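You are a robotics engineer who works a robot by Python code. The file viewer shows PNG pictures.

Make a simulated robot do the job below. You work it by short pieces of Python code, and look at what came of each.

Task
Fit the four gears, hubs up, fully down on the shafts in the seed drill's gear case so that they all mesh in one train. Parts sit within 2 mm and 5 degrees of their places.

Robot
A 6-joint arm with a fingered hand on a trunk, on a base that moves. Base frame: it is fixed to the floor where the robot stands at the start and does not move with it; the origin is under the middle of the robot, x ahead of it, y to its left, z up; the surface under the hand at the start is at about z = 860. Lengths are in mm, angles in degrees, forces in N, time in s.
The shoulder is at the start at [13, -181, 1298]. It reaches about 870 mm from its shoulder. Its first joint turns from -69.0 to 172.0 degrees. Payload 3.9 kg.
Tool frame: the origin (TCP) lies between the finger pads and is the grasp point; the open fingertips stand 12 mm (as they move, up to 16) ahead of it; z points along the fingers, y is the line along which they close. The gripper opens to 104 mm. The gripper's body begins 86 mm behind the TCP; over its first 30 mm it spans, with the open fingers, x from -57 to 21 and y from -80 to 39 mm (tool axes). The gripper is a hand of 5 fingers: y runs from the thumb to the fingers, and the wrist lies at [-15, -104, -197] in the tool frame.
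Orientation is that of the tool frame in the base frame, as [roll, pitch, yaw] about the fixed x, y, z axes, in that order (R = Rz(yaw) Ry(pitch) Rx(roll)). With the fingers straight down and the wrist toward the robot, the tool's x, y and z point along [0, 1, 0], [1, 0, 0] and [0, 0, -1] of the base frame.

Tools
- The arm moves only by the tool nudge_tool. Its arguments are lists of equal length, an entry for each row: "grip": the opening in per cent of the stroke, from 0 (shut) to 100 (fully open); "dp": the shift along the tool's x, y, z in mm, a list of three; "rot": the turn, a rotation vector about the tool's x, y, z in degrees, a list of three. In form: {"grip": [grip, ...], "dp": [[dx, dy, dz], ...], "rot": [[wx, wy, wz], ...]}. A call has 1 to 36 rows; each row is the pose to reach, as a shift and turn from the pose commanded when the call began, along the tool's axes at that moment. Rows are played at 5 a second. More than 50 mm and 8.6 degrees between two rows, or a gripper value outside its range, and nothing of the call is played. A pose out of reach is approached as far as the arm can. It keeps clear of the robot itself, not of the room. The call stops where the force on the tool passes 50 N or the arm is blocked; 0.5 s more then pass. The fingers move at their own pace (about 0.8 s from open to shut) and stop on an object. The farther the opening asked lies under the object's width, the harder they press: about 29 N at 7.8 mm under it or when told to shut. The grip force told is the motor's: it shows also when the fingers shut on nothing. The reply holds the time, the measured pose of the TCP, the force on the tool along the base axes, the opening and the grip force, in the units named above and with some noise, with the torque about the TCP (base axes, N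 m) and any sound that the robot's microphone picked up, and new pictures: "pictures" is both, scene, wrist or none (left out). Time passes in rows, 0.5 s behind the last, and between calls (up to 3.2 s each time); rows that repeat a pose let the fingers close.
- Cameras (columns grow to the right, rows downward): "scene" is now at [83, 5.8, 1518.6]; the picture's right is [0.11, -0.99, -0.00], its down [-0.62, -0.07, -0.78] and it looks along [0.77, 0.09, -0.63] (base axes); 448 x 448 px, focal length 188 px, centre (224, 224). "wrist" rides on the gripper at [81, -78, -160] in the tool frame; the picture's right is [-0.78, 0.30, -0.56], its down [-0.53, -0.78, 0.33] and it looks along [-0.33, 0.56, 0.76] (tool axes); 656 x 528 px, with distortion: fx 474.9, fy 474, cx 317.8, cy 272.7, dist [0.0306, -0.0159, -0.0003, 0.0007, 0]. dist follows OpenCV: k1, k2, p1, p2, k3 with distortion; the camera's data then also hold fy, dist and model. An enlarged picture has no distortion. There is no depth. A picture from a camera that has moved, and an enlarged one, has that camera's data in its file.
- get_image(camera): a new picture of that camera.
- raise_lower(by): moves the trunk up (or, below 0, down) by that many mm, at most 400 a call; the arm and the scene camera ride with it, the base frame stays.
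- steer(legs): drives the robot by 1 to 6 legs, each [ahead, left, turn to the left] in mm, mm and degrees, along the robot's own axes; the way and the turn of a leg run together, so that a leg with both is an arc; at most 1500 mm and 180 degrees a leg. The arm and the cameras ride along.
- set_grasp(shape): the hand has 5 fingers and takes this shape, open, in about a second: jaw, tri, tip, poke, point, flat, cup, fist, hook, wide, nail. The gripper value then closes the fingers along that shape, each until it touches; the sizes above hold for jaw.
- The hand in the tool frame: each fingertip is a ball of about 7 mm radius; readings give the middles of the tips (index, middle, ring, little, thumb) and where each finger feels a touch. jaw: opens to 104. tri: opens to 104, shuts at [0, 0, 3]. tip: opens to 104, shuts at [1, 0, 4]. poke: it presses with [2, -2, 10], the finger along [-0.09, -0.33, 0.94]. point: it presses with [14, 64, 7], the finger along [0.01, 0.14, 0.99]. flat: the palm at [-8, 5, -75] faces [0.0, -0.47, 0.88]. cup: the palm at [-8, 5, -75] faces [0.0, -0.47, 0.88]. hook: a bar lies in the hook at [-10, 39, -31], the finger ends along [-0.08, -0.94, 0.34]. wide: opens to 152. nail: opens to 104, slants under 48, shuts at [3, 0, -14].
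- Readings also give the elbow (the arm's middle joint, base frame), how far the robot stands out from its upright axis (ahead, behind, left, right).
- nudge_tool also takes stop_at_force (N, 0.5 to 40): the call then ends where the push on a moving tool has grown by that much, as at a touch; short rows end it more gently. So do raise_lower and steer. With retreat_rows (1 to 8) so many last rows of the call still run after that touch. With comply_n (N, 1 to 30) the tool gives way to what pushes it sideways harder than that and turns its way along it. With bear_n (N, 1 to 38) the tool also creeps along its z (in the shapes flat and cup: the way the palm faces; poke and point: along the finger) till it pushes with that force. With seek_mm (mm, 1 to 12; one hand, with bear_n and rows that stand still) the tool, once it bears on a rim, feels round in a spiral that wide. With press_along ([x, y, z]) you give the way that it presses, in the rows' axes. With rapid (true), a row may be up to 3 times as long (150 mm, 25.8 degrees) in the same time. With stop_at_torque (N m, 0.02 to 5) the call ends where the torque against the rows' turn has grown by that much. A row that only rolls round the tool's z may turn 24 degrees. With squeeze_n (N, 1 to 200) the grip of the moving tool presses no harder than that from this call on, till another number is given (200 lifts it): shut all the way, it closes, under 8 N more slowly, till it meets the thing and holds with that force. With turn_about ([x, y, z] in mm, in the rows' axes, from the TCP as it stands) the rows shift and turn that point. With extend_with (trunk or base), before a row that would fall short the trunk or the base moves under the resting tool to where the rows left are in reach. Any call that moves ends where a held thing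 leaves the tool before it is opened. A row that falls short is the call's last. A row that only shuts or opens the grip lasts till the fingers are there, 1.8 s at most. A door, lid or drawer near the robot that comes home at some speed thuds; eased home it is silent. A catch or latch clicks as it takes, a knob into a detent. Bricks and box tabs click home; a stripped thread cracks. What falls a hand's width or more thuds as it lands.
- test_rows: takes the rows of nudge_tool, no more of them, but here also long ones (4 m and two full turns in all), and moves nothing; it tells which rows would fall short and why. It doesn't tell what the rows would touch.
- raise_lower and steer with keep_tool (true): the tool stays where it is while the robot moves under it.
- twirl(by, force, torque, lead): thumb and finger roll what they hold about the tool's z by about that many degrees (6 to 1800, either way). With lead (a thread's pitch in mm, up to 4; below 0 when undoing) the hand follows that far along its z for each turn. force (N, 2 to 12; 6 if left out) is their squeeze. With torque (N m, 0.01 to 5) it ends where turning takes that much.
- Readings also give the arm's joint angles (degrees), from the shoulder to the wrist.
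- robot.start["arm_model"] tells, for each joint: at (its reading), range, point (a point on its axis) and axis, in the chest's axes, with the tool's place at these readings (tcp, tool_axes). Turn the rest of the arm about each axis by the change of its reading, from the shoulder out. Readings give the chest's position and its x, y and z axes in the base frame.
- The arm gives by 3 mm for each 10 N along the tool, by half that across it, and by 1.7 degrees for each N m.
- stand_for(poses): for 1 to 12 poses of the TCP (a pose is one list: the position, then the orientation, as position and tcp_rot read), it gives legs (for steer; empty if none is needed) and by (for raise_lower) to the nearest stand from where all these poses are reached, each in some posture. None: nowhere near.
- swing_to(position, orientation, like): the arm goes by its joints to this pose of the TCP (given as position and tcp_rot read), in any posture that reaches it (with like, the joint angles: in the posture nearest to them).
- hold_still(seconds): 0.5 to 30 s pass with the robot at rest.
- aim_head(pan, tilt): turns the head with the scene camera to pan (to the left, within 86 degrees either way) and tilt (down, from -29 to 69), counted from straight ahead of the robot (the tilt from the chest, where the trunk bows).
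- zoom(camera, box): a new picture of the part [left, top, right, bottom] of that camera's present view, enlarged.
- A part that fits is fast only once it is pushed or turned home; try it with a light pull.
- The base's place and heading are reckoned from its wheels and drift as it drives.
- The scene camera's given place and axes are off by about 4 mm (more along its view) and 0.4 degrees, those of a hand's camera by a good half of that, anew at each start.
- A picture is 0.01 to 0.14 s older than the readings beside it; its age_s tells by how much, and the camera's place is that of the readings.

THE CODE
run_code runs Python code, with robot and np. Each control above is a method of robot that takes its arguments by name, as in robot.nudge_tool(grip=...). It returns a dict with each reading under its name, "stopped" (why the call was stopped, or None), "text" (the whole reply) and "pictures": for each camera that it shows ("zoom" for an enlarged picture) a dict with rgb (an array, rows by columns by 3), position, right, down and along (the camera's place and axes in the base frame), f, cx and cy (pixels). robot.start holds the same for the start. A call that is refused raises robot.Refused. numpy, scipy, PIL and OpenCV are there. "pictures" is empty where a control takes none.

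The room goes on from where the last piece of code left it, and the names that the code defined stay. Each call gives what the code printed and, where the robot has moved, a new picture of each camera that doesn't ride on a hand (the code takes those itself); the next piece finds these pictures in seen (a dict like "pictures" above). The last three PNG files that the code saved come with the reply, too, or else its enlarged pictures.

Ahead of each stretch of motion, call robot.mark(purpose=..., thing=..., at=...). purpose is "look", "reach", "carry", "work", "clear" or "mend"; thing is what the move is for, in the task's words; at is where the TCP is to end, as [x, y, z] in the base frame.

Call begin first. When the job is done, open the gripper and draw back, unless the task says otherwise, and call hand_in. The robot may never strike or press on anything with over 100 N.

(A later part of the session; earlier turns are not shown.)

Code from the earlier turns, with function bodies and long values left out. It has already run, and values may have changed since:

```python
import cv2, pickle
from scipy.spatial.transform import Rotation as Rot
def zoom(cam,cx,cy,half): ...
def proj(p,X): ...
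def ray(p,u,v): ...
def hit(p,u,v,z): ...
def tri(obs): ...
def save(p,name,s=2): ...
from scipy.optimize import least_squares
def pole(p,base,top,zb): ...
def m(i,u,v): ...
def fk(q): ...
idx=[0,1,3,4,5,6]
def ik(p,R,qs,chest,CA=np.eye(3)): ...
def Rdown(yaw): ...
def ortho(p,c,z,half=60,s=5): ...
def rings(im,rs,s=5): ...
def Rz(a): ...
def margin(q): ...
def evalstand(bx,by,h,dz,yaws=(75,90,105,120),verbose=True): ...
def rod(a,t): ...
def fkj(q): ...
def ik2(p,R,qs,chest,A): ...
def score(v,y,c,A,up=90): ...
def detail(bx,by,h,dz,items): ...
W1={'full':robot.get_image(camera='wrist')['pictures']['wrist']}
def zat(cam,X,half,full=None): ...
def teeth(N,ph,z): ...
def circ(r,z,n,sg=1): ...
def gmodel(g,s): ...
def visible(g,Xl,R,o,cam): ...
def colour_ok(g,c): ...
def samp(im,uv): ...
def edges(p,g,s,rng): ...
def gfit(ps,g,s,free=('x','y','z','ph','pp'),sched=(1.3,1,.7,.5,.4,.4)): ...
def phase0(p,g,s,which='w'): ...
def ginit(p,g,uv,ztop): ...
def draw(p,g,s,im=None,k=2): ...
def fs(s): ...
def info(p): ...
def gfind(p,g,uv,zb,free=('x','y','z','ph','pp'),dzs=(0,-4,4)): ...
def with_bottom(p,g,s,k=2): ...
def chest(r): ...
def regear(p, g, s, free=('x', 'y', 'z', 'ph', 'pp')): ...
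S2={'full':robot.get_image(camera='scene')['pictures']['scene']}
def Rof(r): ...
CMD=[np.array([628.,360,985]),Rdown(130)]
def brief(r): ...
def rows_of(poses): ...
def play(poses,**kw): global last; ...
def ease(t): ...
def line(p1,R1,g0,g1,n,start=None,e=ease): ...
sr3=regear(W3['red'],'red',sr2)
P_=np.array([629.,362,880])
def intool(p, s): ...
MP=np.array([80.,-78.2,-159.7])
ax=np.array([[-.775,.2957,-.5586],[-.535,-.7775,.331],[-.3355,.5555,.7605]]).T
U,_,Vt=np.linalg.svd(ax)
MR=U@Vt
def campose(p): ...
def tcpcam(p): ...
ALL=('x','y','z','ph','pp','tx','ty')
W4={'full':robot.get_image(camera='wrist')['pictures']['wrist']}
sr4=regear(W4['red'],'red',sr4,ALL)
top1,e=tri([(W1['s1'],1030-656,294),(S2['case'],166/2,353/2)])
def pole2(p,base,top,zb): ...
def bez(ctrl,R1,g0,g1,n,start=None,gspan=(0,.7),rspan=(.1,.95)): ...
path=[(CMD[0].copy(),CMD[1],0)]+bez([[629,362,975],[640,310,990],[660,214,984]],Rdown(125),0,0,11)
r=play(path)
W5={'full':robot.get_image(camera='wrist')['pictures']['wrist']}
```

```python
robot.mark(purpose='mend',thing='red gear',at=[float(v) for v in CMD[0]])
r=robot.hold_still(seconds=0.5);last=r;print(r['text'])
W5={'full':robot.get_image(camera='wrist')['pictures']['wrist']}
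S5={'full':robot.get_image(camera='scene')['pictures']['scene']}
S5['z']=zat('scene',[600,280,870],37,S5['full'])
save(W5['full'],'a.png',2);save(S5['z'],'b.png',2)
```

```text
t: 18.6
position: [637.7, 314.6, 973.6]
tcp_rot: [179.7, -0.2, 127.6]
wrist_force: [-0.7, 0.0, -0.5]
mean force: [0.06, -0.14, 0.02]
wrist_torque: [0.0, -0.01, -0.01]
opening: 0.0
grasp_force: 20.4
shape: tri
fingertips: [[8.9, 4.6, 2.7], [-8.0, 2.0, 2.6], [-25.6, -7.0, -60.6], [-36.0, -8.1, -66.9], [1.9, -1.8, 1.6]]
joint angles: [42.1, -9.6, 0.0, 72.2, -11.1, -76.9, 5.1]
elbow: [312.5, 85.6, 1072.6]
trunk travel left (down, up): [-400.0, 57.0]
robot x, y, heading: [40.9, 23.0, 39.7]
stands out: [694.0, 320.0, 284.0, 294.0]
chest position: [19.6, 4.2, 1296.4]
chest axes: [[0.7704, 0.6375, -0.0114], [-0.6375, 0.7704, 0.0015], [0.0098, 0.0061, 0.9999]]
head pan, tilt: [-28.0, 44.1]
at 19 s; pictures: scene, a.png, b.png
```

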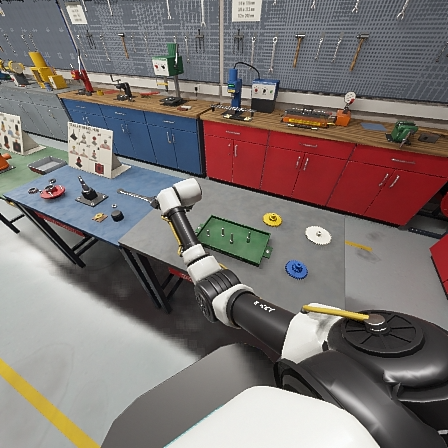

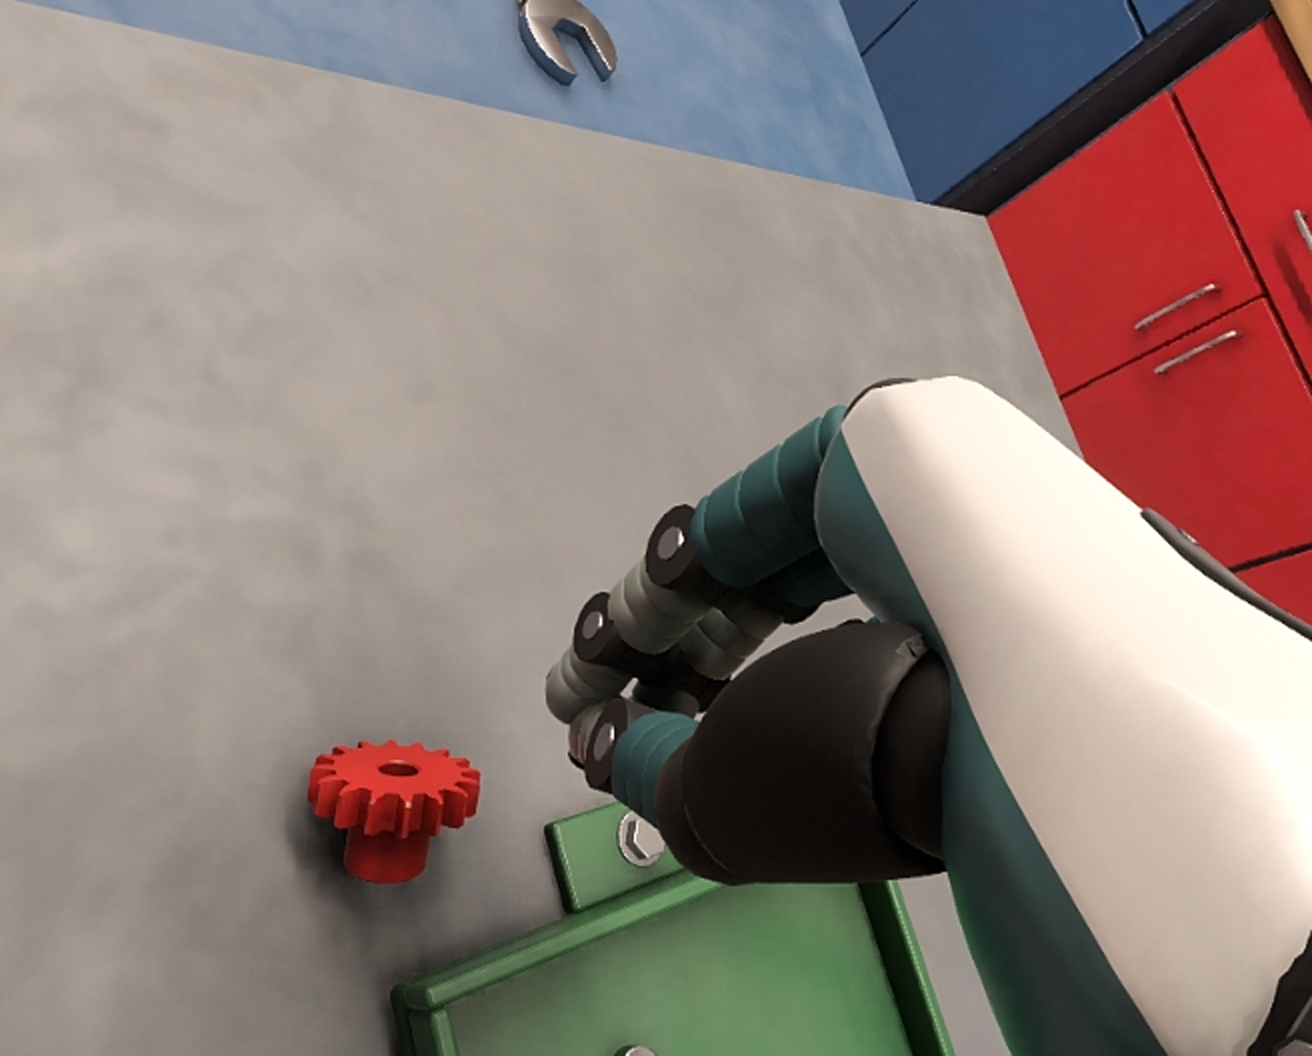

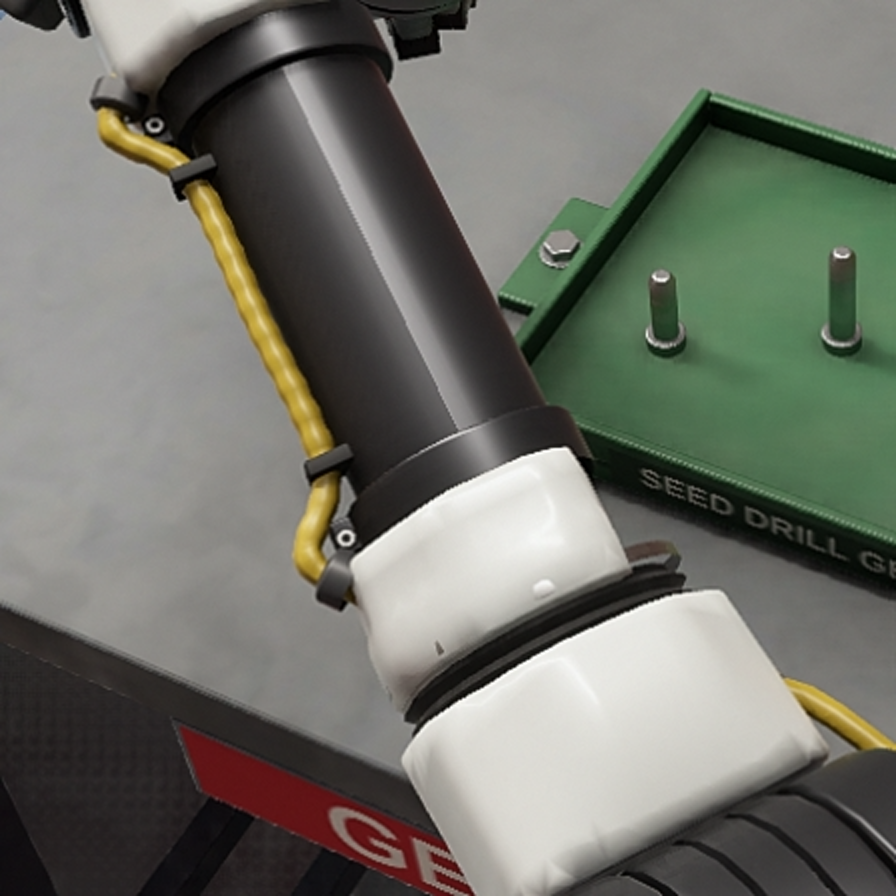

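```python
r=robot.hold_still(seconds=2);last=r;brief(r)
W6={'full':robot.get_image(camera='wrist')['pictures']['wrist']}
def redmask(p):
    c=p['rgb'].astype(float);return (c[...,0]>1.8*c[...,1])&(c[...,0]>50)
def redblob(p):
    m=redmask(p).astype(np.uint8);m[:, 400:]=0
    n,l,st,cen=cv2.connectedComponentsWithStats(m);k=1+np.argmax(st[1:,4]);return cen[k],st[k]
print(redblob(W5['full']),redblob(W6['full']))
save(W6['full'],'a.png',2)
```

```text
t 21.4 pos [637.8, 314.5, 973.5] rot [179.8, -0.2, 127.5] F [0.2, -0.6, 0.3] T [0.03, -0.01, 0.01] open 0.0 gf 19.9 stopped None
(array([195.36, 401.51]), array([ 154,  370,   86,   72, 4230], dtype=int32)) (array([244.27, 431.49]), array([ 210,  387,   71,   80, 3042], dtype=int32))
at 21 s; pictures: scene, a.png
```

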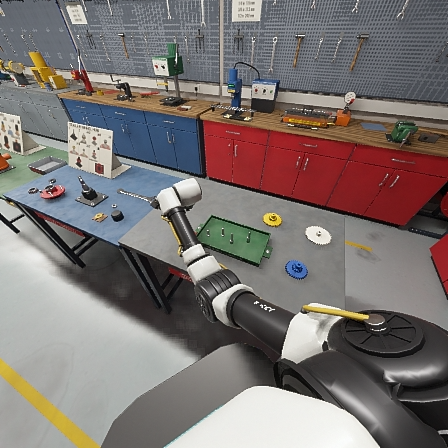

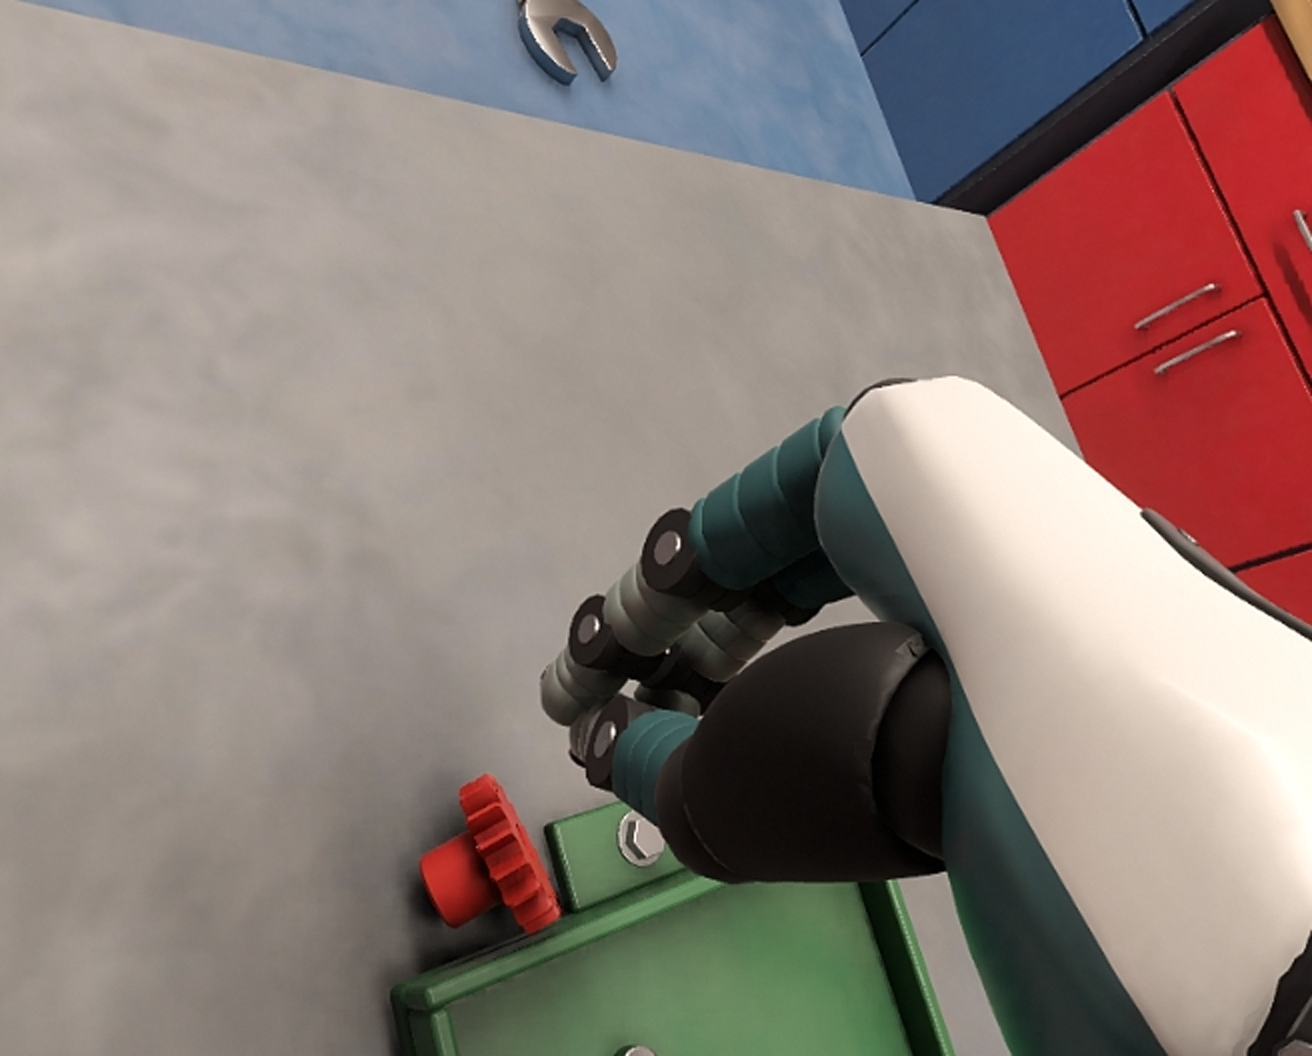

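```python
W6['red']=robot.zoom(camera='wrist',box=[180,370,320,482.7])['pictures']['zoom']
W6['case']=robot.zoom(camera='wrist',box=[180,360,390,528])['pictures']['zoom']
print(info(W6['red']))
save(W6['red'],'a.png',2);save(W6['case'],'b.png',2)
save(W1['full']['rgb'][230:400,170:420],'c.png',5)
```

```text
{'position': [526.4, 329.8, 1132.7], 'right': [0.7073, -0.4397, 0.5536], 'down': [-0.2917, -0.8948, -0.338], 'along': [0.6439, 0.0776, -0.7611], 'f': 2231.5, 'cx': 645.8, 'cy': -456.7, 'age_s': 0.025}
at 21 s; pictures: a.png, b.png, c.png
```

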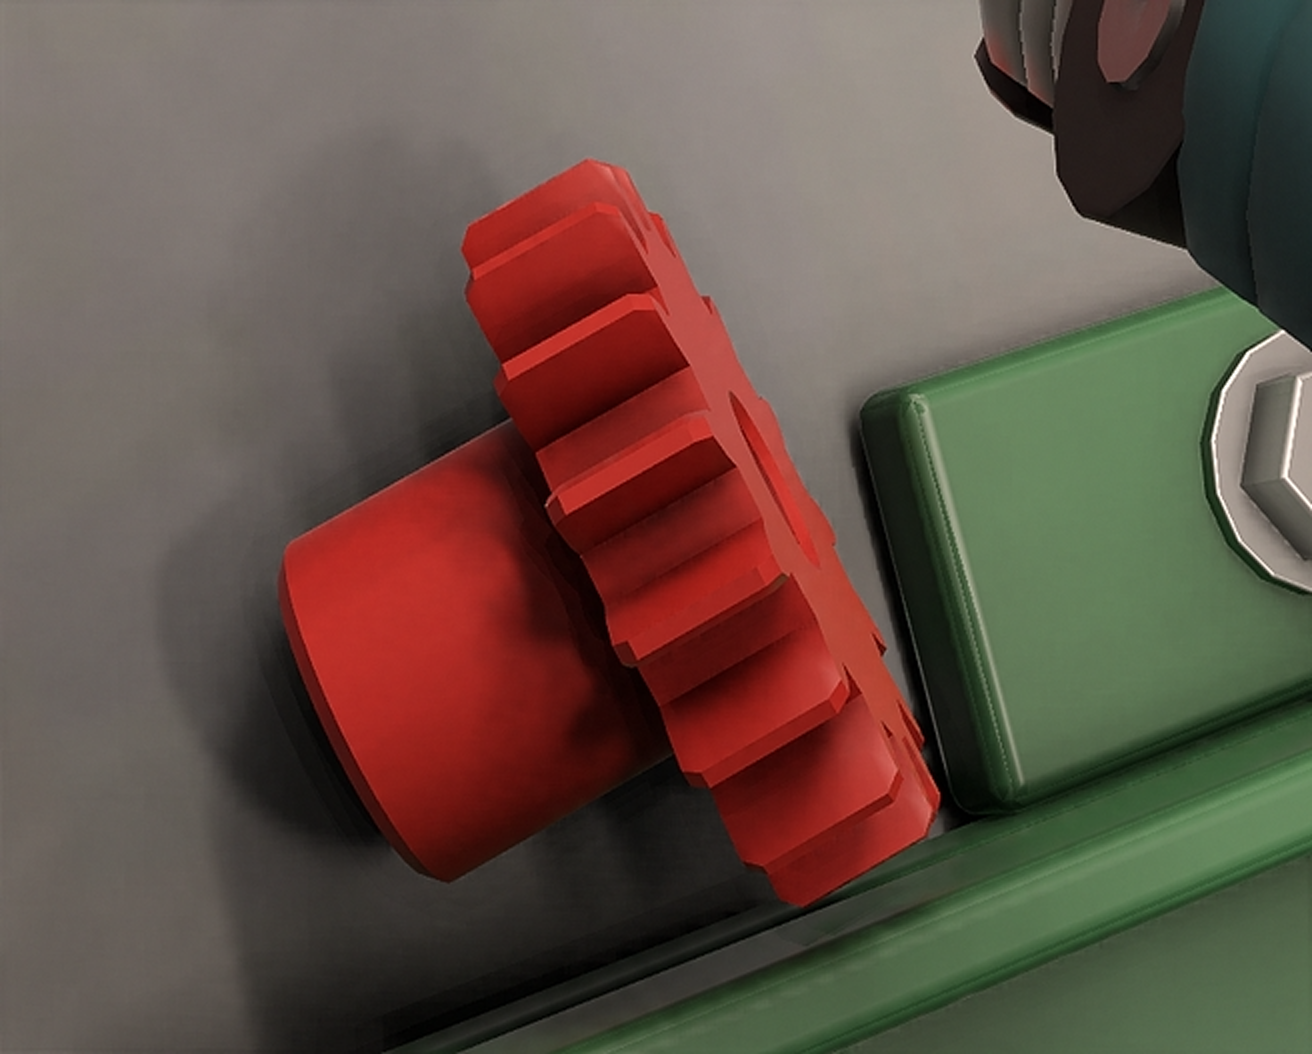

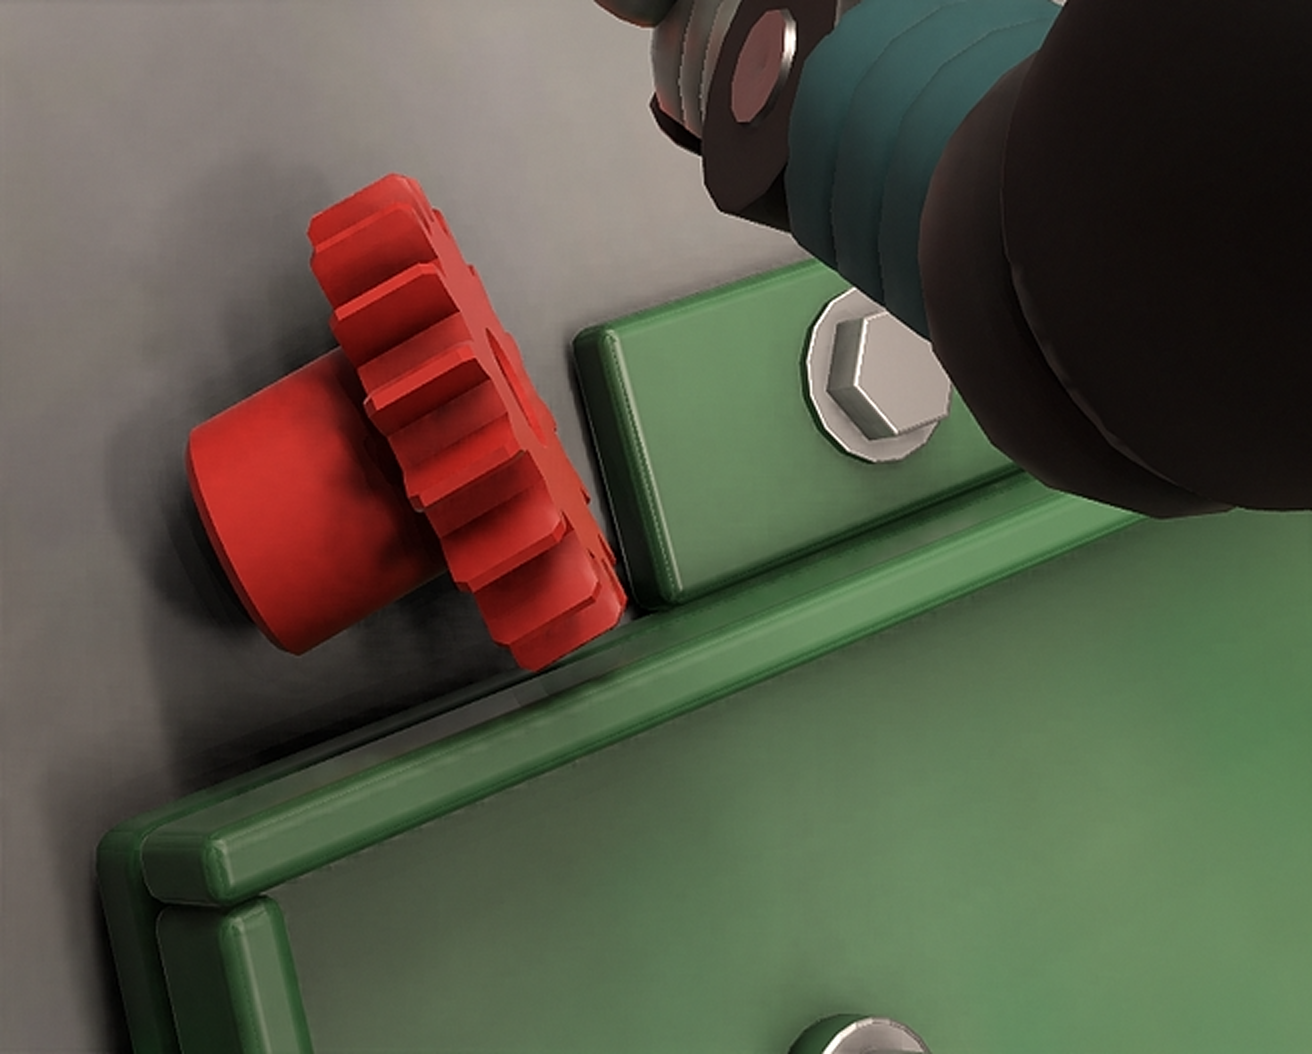

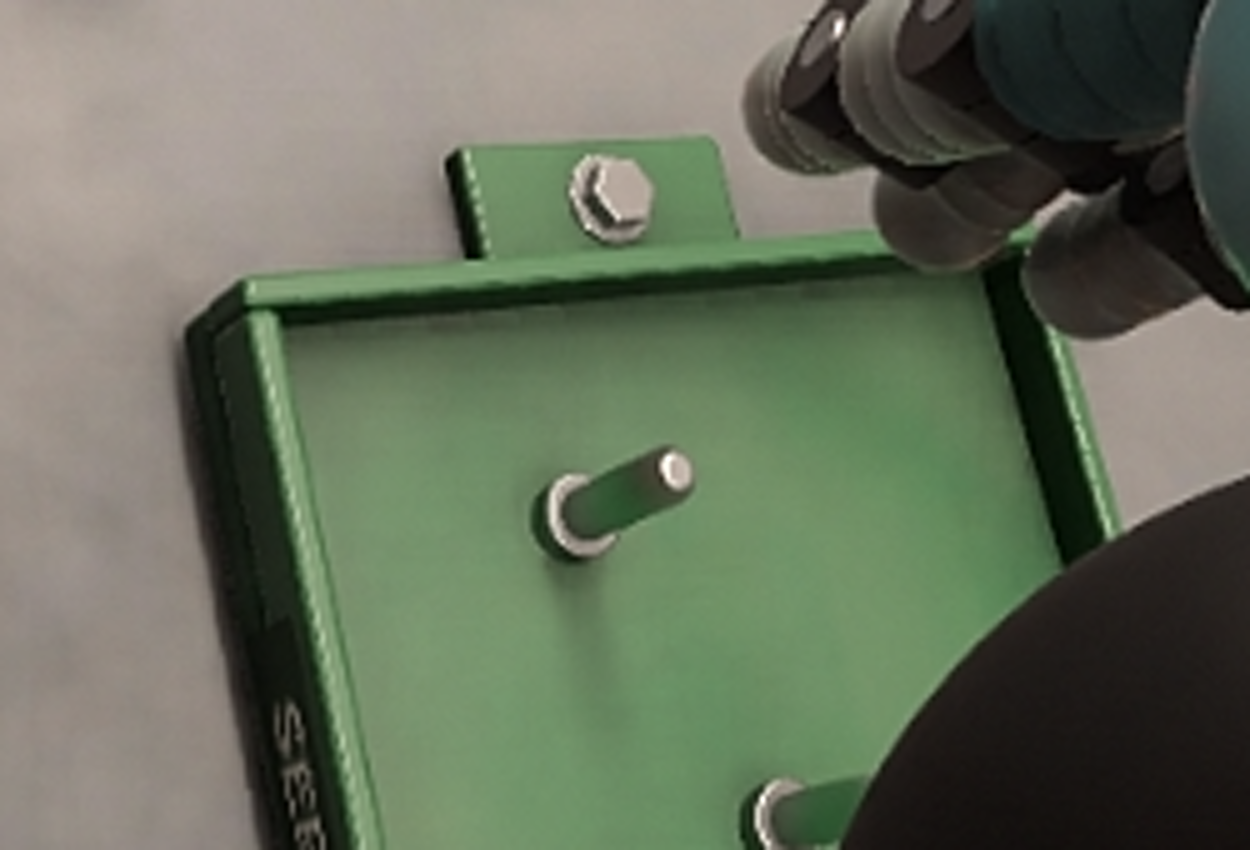

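```python
p=W6['red']
tips=[((474,270),(598,207)),((507,368),(630,300)),((560,502),(688,425)),((634,655),(765,577)),((703,778),(832,703)),((765,868),(893,795))]
def lying(x):
    az,el,ph=np.radians(x[3:6]);a=np.array([np.cos(az)*np.cos(el),np.sin(az)*np.cos(el),np.sin(el)])
    u=np.cross([0,0,1],a);u/=np.linalg.norm(u);v=np.cross(a,u);return x[:3],a,u,v,ph
def f(x):
    o,a,u,v,ph=lying(x);e=[]
    for k,(h,b) in enumerate(tips):
        t=ph-k*np.radians(22.5);rr=22.4*(u*np.cos(t)+v*np.sin(t))
        e+=list(proj(p,o+rr+a*9.2)[0]-np.array(h)/2)+list(proj(p,o+rr+a*.8)[0]-np.array(b)/2)
    e+=list(proj(p,o)[0]-np.array([775,480])/2)
    e+=list(proj(p,o+27*a)[0]-np.array([367,714])/2)
    return np.array(e)
s=least_squares(f,[640,300,880,180,-32,140]);print(s.x,np.abs(s.fun).max())
o,a,u,v,ph=lying(s.x);print('o',o,'axis',a,'u',u,'v',v)
print('lowest rim',o+9.2*a-22.4*v,'lowest hub',o+27*a-11*v,'hub mid',o+20*a,'top rim',o+5*a+22.4*v)
pc=W6['case']
B,T=pole(pc,(98/2,850/2),(208/2,838/2),856.5);print('corner',B,T)
for n,uv,z in (('wall outer top a',(215,838),T[2]),('wall outer top b',(1040,485),T[2]),('wall inner',(225,880),T[2]),('lug corner',(574,340),856.5),('lug near wall',(635,605),856.5),('bolt',(905,375),872)):
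    print(n,hit(pc,uv[0]/2,uv[1]/2,z))
print('lug',pole(pc,(574/2,345/2),(607/2,330/2),856.5))
OL,AL=o.copy(),a.copy()
save(ortho(W6['full'],[640,290],878,70,7),'a.png',1)
```

```text
[653.65 289.01 881.1  182.58 -31.33 156.47] 2.8088150461459236
o [653.65 289.01 881.1 ] axis [-0.85 -0.04 -0.52] u [ 0.04 -1.    0.  ] v [-0.52 -0.02  0.85]
lowest rim [657.44 289.18 857.19] lowest hub [636.33 288.23 857.67] hub mid [636.58 288.24 870.7 ] top rim [637.75 288.29 897.64]
corner [611.27 270.38 856.5 ] [612.   271.44 880.98]
wall outer top a [612.51 271.12 880.98]
wall outer top b [701.09 252.95 880.98]
wall inner [611.85 267.87 880.98]
lug corner [674.18 285.95 856.5 ]
lug near wall [667.81 260.56 856.5 ]
bolt [698.17 267.53 872.  ]
lug (array([673.94, 285.52, 856.5 ]), array([674.13, 286.18, 863.64]))
at 21 s; pictures: a.png
```

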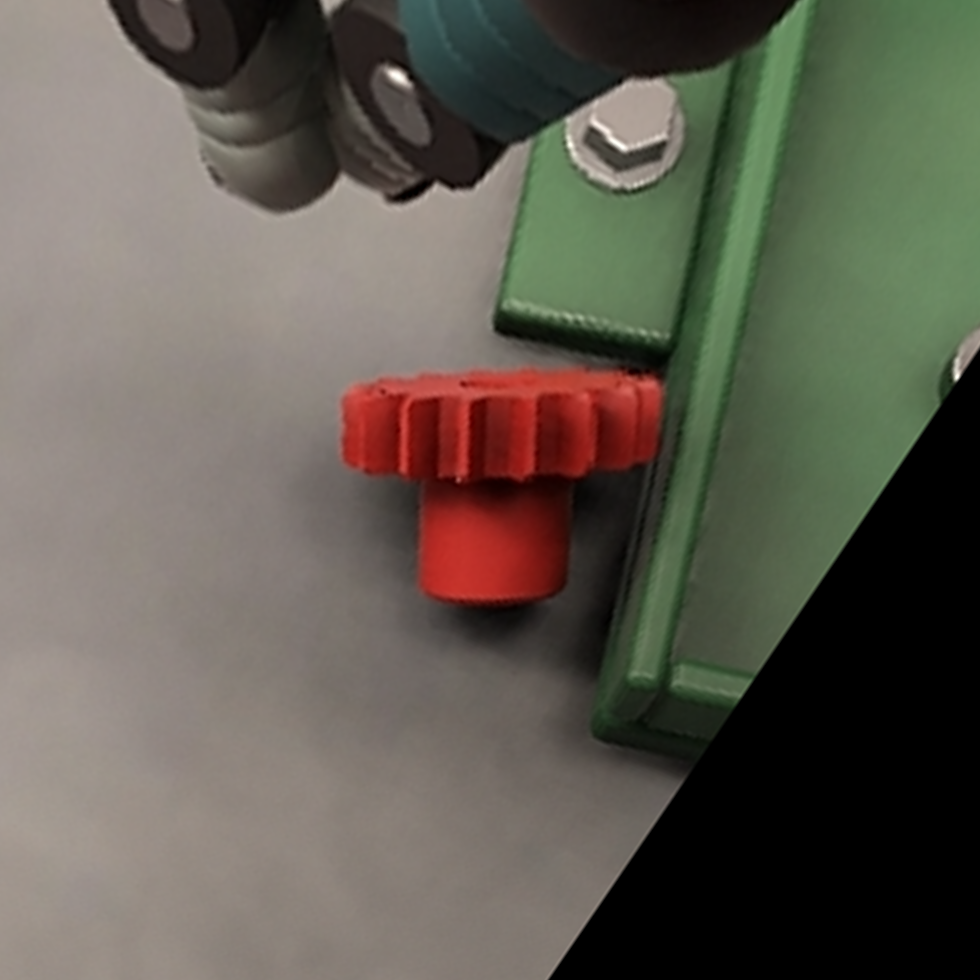

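```python
c,A=chest(last)
def lie_grasp(o,a,tilt=19.3,off=5.4):
    u=np.cross([0,0,1],a);u/=np.linalg.norm(u);up=np.cross(a,u);left=-u
    t=np.radians(tilt);y=np.cos(t)*left-np.sin(t)*up;z=-(np.cos(t)*up+np.sin(t)*left);x=np.cross(y,z)
    Cw=o+5*a;return Cw-(off+2.6)*z+.5*x,np.stack([x,y,z],1)
PG,RGp=lie_grasp(OL,AL);print(PG,RGp,Rot.from_matrix(RGp).as_euler('xyz',degrees=True))
qn=np.array(last['joint angles'])
for b in (45,0): print(ik2(PG-b*RGp[:,2],RGp,qn,c,A))
def Rlean(yaw,lean): return Rdown(yaw)@Rot.from_euler('y',lean,degrees=True).as_matrix()
for pos in ([620,350,884],[600,335,884]):
    for yaw in (110,130,150,170):
        R=Rlean(yaw,43);q,e,el=ik2(pos,R,qn,c,A)
        print(pos,yaw,'hub axis',R[:,0],q[idx].round(),round(e,1),'elbow',el.round(),'wrist',(pos+R@[-15,-104,-197]).round(),'turn',np.degrees(np.linalg.norm(Rot.from_matrix(R@RGp.T).as_rotvec())).round())
```

```text
[644.91 291.26 884.69] [[-0.85  0.13  0.51]
 [-0.04  0.95 -0.31]
 [-0.52 -0.28 -0.81]] [-160.7    31.33 -177.42]
(array([ 37.06, -15.01,   0.  ,  68.35, -19.29, -70.51, -52.01]), np.float64(0.0019526651324785244), array([ 273.33,   93.82, 1057.8 ]))
(array([ 37.29, -11.16,   0.  ,  62.05, -15.91, -64.25, -51.64]), np.float64(0.0015717990885901758), array([ 290.19,   79.67, 1054.66]))
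[620, 350, 884] 110 hub axis [-0.25  0.69  0.68] [ 30.  -2.  70.  22. -49.  28.] 0.1 elbow [ 301.   21. 1024.] wrist [ 572.  178. 1018.] turn 103.0
[620, 350, 884] 130 hub axis [-0.47  0.56  0.68] [ 41.   4.  55.  46. -58.   1.] 0.2 elbow [ 359.   23. 1063.] wrist [ 634.  172. 1018.] turn 92.0
[620, 350, 884] 150 hub axis [-0.63  0.37  0.68] [ 51.   6.  39.  55. -71. -19.] 19.8 elbow [ 422.   56. 1169.] wrist [ 694.  187. 1018.] turn 83.0
[620, 350, 884] 170 hub axis [-0.72  0.13  0.68] [ 55.   6.  35.  55. -88. -32.] 77.2 elbow [ 425.   65. 1190.] wrist [ 745.  222. 1018.] turn 78.0
[600, 335, 884] 110 hub axis [-0.25  0.69  0.68] [ 25.  -2.  77.  20. -52.  29.] 0.1 elbow [ 280.    7. 1008.] wrist [ 552.  163. 1018.] turn 103.0
[600, 335, 884] 130 hub axis [-0.47  0.56  0.68] [ 34.   4.  66.  44. -61.   5.] 0.1 elbow [ 338.    5. 1039.] wrist [ 614.  157. 1018.] turn 92.0
[600, 335, 884] 150 hub axis [-0.63  0.37  0.68] [ 56.   7.  28.  58. -69. -26.] 0.2 elbow [ 409.   43. 1134.] wrist [ 674.  172. 1018.] turn 83.0
[600, 335, 884] 170 hub axis [-0.72  0.13  0.68] [ 52.   6.  40.  56. -88. -31.] 52.3 elbow [ 421.   58. 1171.] wrist [ 725.  207. 1018.] turn 78.0
at 21 s; pictures: none, as the robot has not moved
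```

```python
pre=PG-35*RGp[:,2]
robot.mark(purpose='mend',thing='red gear',at=[float(v) for v in pre])
path=line(pre,RGp,10,63,12)
print(robot.test_rows(**rows_of(path))['text'])
r=play(path);print(r['fingertips'],r['joint angles'])
W7={'full':robot.get_image(camera='wrist')['pictures']['wrist']}
W7['red']=zat('wrist',OL+8*AL,70,W7['full'])
print(tcpcam(W7['full']),pre)
def draw_lying(p,x,k=2):
    im=cv2.resize(p['rgb'],None,fx=k,fy=k,interpolation=cv2.INTER_CUBIC);o,a,u,v,ph=lying(np.array(x))
    for j in range(16):
        t=ph-j*np.radians(22.5);rr=22.4*(u*np.cos(t)+v*np.sin(t));q=proj(p,[o+rr+a*9.2,o+rr+a*.8])*k
        cv2.line(im,tuple(q[0].astype(int)),tuple(q[1].astype(int)),(0,255,0),1)
    for rad,h in ((5.27,28),(11,27),(11,10)):
        t=np.linspace(0,2*np.pi,50)[:,None];cv2.polylines(im,[(proj(p,o+h*a+rad*(u*np.cos(t)+v*np.sin(t)))*k).astype(np.int32)],True,(0,255,0),1)
    return im
XL=s.x.copy()
save(W7['full'],'a.png',2);save(draw_lying(W7['red'],XL),'b.png',1)
```

```text
every row is in reach
fingertips at the last pose, as now bent (base frame): [[621.0, 302.0, 904.0], [636.0, 303.0, 915.0], [614.0, 318.0, 981.0], [621.0, 319.0, 992.0], [627.0, 300.0, 912.0]]
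t 24.3 pos [626.4, 302.7, 912.0] rot [-160.9, 31.5, -177.5] F [0.2, 0.0, -0.2] T [0.0, -0.01, 0.0] open 65.5 gf 0.1 stopped None
[[8.6, 40.1, 4.2], [-9.4, 40.0, 3.7], [-24.8, -7.2, -56.3], [-36.9, -8.5, -62.3], [0.3, -39.9, 3.0]] [36.6, -14.5, 0.0, 67.9, -19.1, -69.3, -52.0]
(array([624.72, 299.87, 911.93]), array([-160.76,   31.49, -177.43])) [627.23 302.04 912.91]
at 24 s; pictures: scene, a.png, b.png
```

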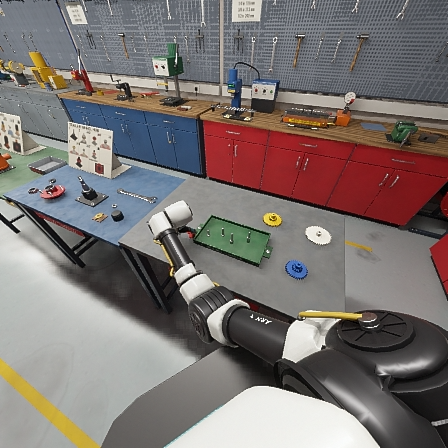

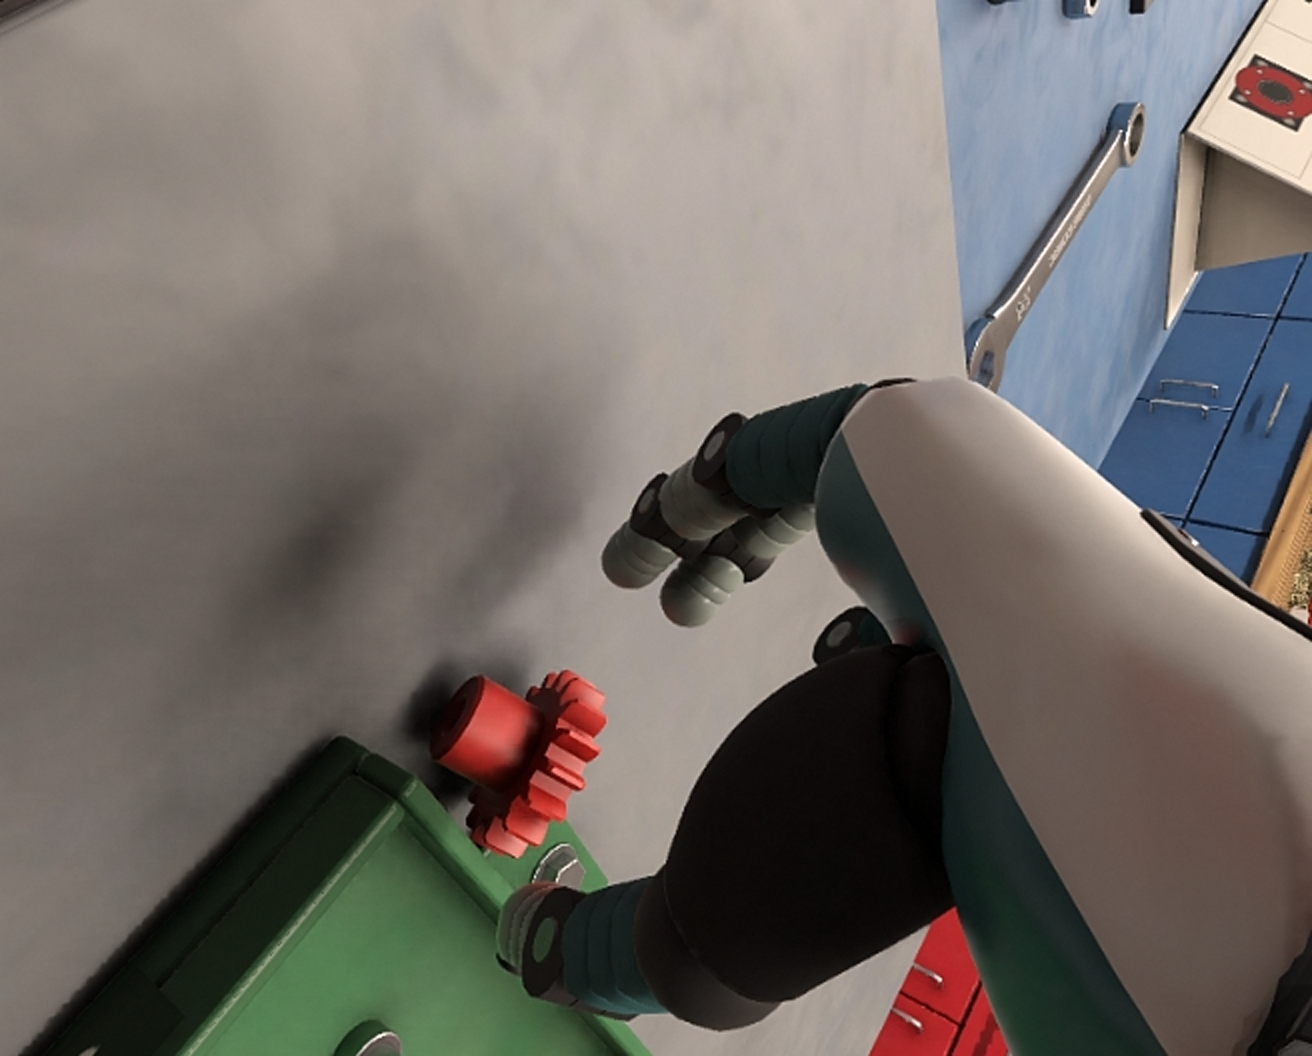

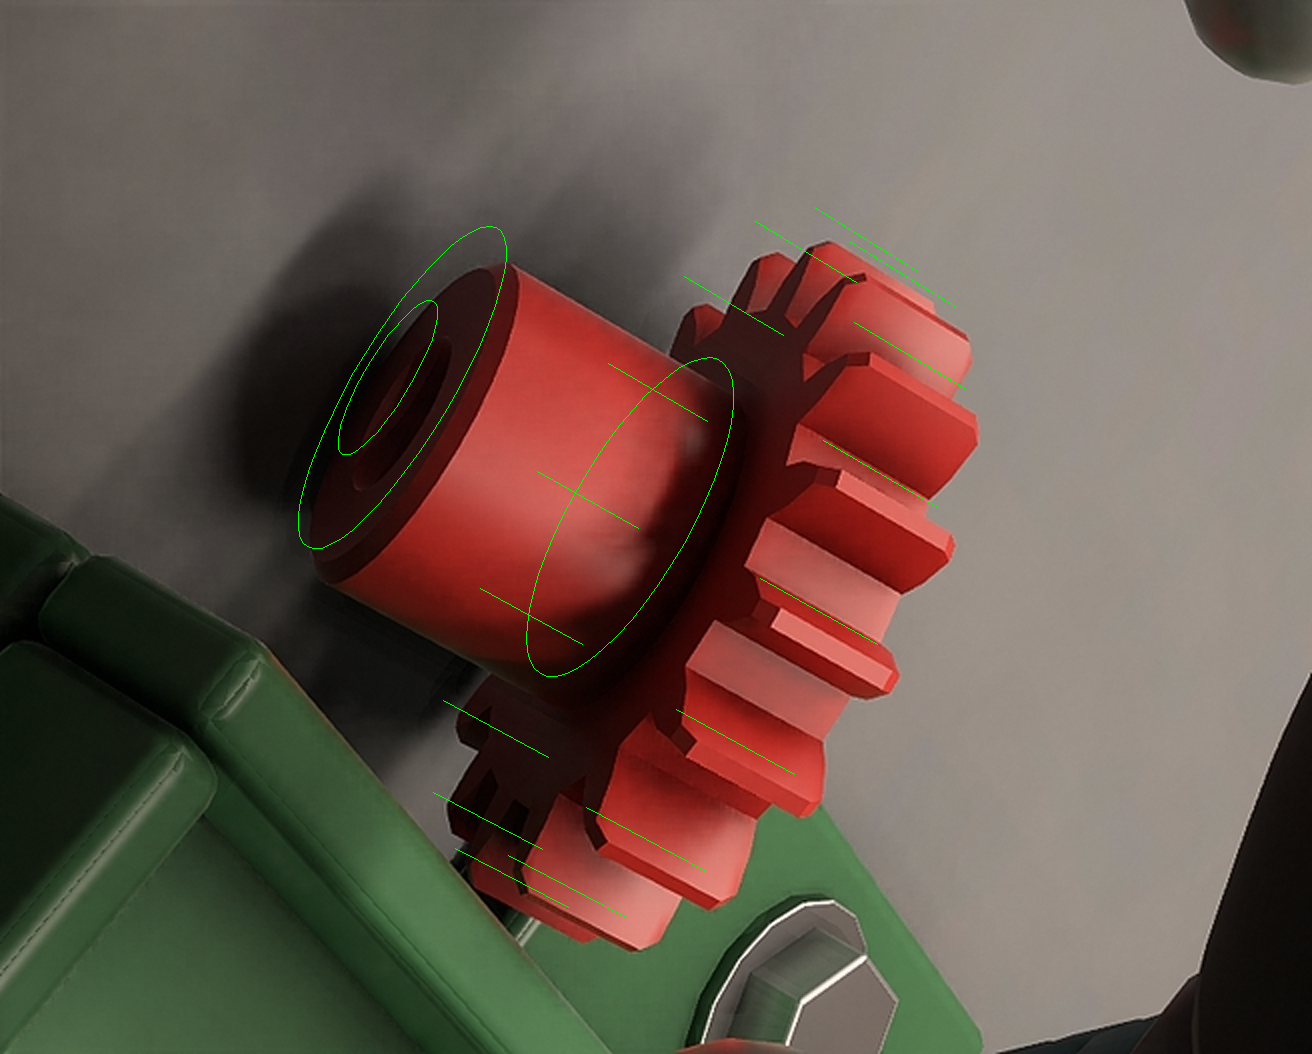

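```python
def fit_lying(p,x0,tips,hole,shift):
    o,a,u,v,ph=lying(np.array(x0));ks=[]
    for h,b in tips:
        d=[np.linalg.norm(proj(p,o+22.4*(u*np.cos(ph-k*np.radians(22.5))+v*np.sin(ph-k*np.radians(22.5)))+9.2*a)[0]*2+shift-h) for k in range(16)];ks.append(int(np.argmin(d)))
    def f(x):
        o,a,u,v,ph=lying(x);e=[]
        for k,(h,b) in zip(ks,tips):
            t=ph-k*np.radians(22.5);rr=22.4*(u*np.cos(t)+v*np.sin(t))
            e+=list(proj(p,o+rr+a*9.2)[0]-np.array(h)/2)+list(proj(p,o+rr+a*.8)[0]-np.array(b)/2)
        e+=list(2*(proj(p,o+28*a)[0]-np.array(hole)/2));return np.array(e)
    s=least_squares(f,x0);print(ks,s.x,np.abs(s.fun).max());return s.x
X7=fit_lying(W7['red'],XL,[((868,357),(976,425)),((838,477),(951,543)),((778,614),(893,679)),((694,746),(812,810)),((603,846),(722,903))],(402,413),np.array([13,34]))
Rt,pt=campose(W7['full']);o,a,u,v,ph=lying(X7)
print('wheel centre in tool',Rt.T@(o+5*a-pt),'axis',Rt.T@a)
# the same from the earlier picture and the commanded pose
print(RGp.T@(OL+5*AL-pre))
im=cv2.resize(W7['full']['rgb'],None,fx=2,fy=2,interpolation=cv2.INTER_CUBIC)
for f in r['fingertips']:
    X=pt+Rt@f;uu=proj(W7['full'],X)[0];cv2.circle(im,(int(uu[0]*2),int(uu[1]*2)),int(2*7*475/((X-W7['full']['position'])@W7['full']['along'])),(0,255,0),1)
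save(im[450:1056,350:900],'a.png',2)
```

```text
[1, 2, 3, 4, 5] [655.87 287.77 881.55 182.86 -30.87 156.81] 1.323705709659862
wheel centre in tool [-5.21  1.04 43.94] axis [ 1.   -0.01 -0.01]
[-0.5  0.  43. ]
at 24 s; pictures: a.png
```

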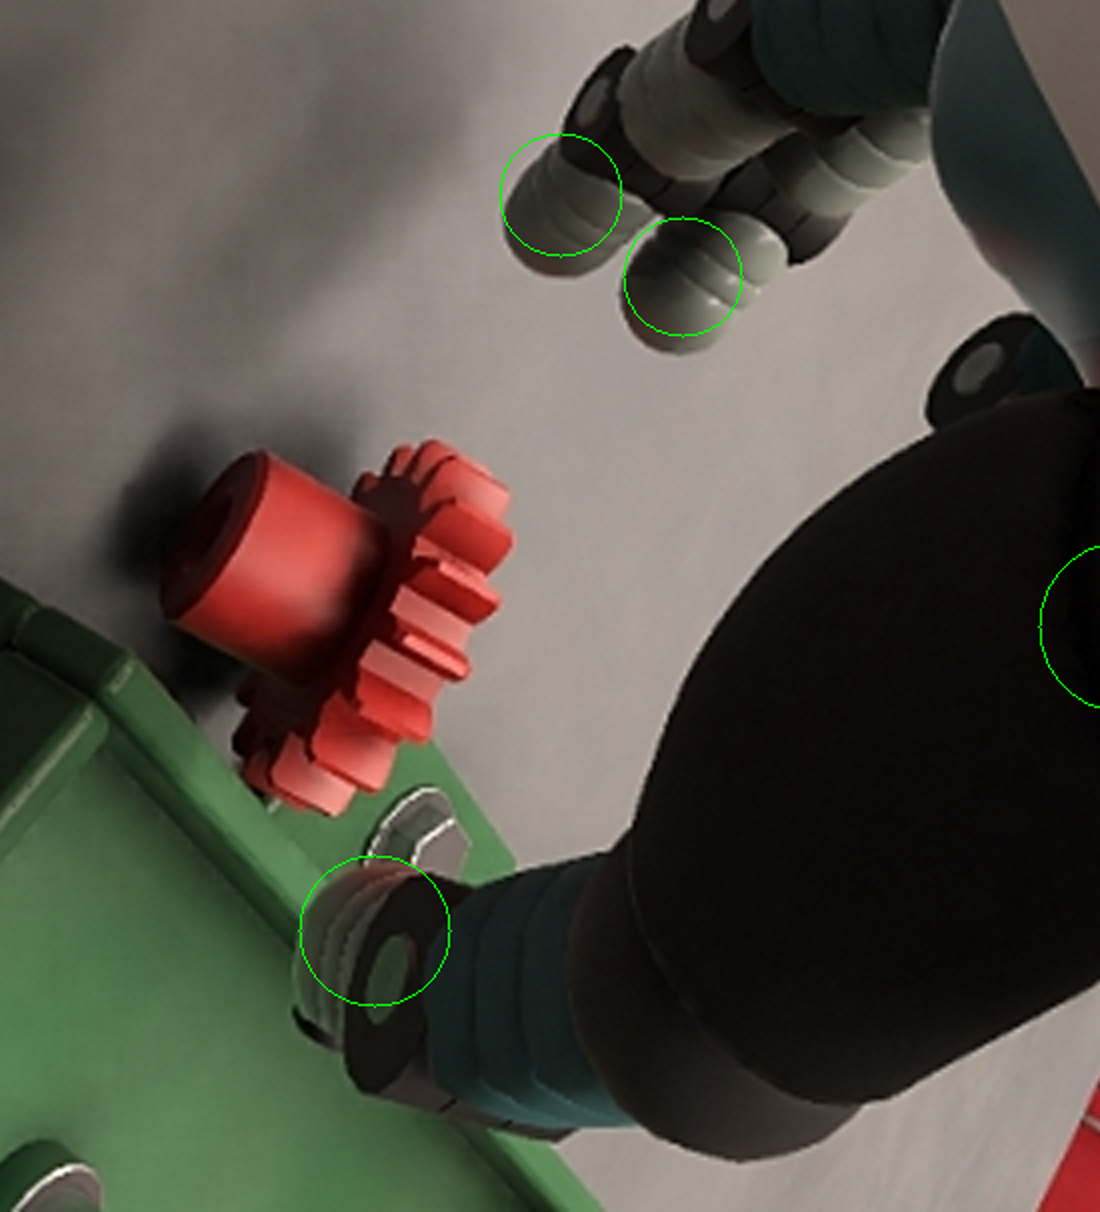

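```python
DEL=np.array([2.1,-1.0,-3.4])   # wrist camera: true mount minus given mount, from the fingertip touch and two views
tgt=CMD[0]+CMD[1]@np.array([-2.6,0,32.0])
robot.mark(purpose='mend',thing='red gear',at=[float(v) for v in tgt])
p0=CMD[0].copy();R_=CMD[1].copy()
r=play([(p0+R_@np.array(d),R_,63) for d in ([-1.5,0,8],[-2.6,0,17],[-2.6,0,25],[-2.6,0,32])],stop_at_force=2.5)
print(r['fingertips'],r.get('touch'))
W8={'full':robot.get_image(camera='wrist')['pictures']['wrist']}
W8['red']=zat('wrist',OL+6*AL,85,W8['full'])
print(tcpcam(W8['full']),tgt)
save(draw_lying(W8['red'],X7),'b.png',1)
```

```text
t 26.1 pos [645.7, 290.2, 888.9] rot [-160.8, 31.5, -177.4] F [0.3, 0.0, 0.2] T [0.01, 0.01, -0.03] open 65.5 gf 0.1 stopped None
[[8.6, 40.1, 4.2], [-9.4, 40.0, 3.7], [-24.8, -7.2, -56.3], [-36.9, -8.5, -62.3], [0.3, -39.9, 3.0]] None
(array([645.43, 290.18, 888.39]), array([-160.72,   31.41, -177.53])) [645.62 292.28 888.46]
at 26 s; pictures: scene, b.png
```

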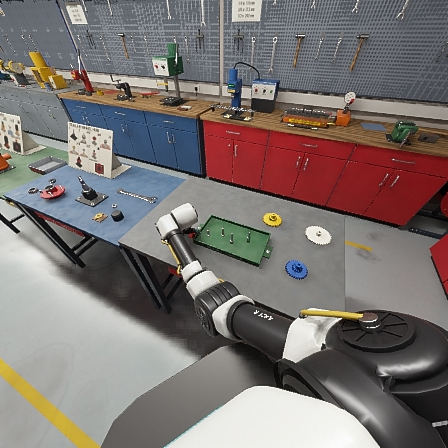

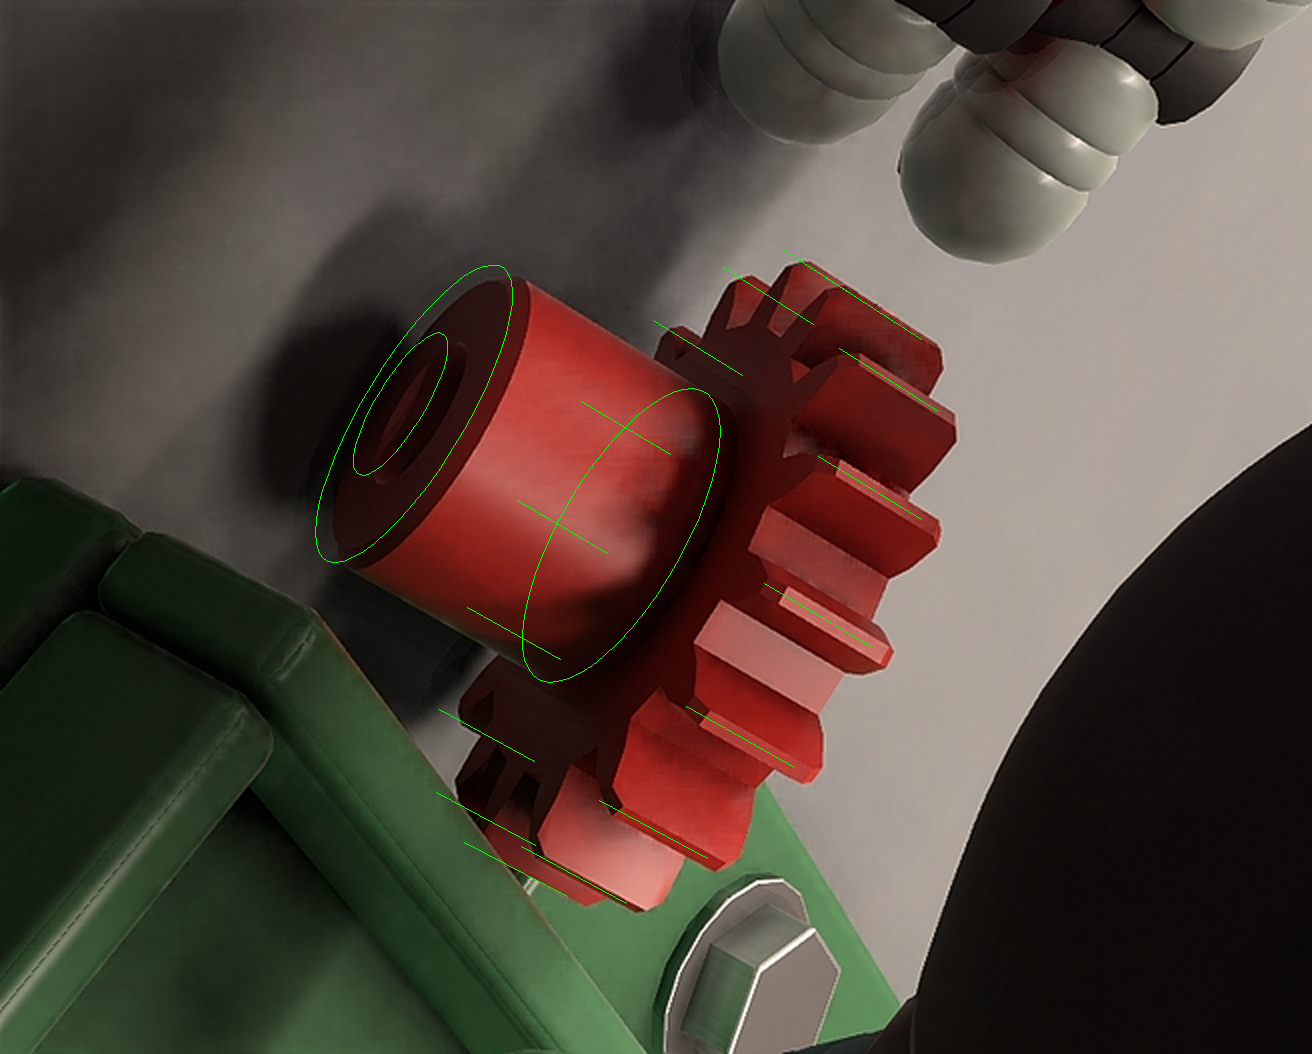

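```python
X8=fit_lying(W8['red'],X7,[((862,360),(953,421)),((839,467),(938,526)),((785,597),(888,655)),((705,719),(817,775)),((617,809),(733,863))],(419,413),np.array([19,11]))
Rt,pt=campose(W8['full']);o,a,u,v,ph=lying(X8)
wc=Rt.T@(o+5*a-pt)+DEL;print('wheel centre in tool',wc,'axis',Rt.T@a)
pp=W8['red']
for uv in ((812,55),(993,172)):
    d=Rt.T@ray(pp,uv[0]/2,uv[1]/2);c0=Rt.T@(pp['position']-pt)+DEL
    print([ (c0+d*(z-c0[2])/d[2]).round(1) for z in (3,4,5,6)], 'radius mm',46/pp['f']*((4-c0[2])/d[2]))
```

```text
[1, 2, 3, 4, 5] [657.64 288.42 881.69 183.8  -30.18 156.36] 2.857385508415973
wheel centre in tool [0.24 0.68 8.65] axis [ 1.   -0.03 -0.01]
[array([ 8.3, 38. ,  3. ]), array([ 7.8, 38.7,  4. ]), array([ 7.4, 39.4,  5. ]), array([ 7. , 40.1,  6. ])] radius mm 6.78489951973586
[array([-9.1, 38.5,  3. ]), array([-9.6, 39.2,  4. ]), array([-10.2,  39.9,   5. ]), array([-10.7,  40.6,   6. ])] radius mm 6.997962110635326
at 26 s; pictures: none, as the robot has not moved
```

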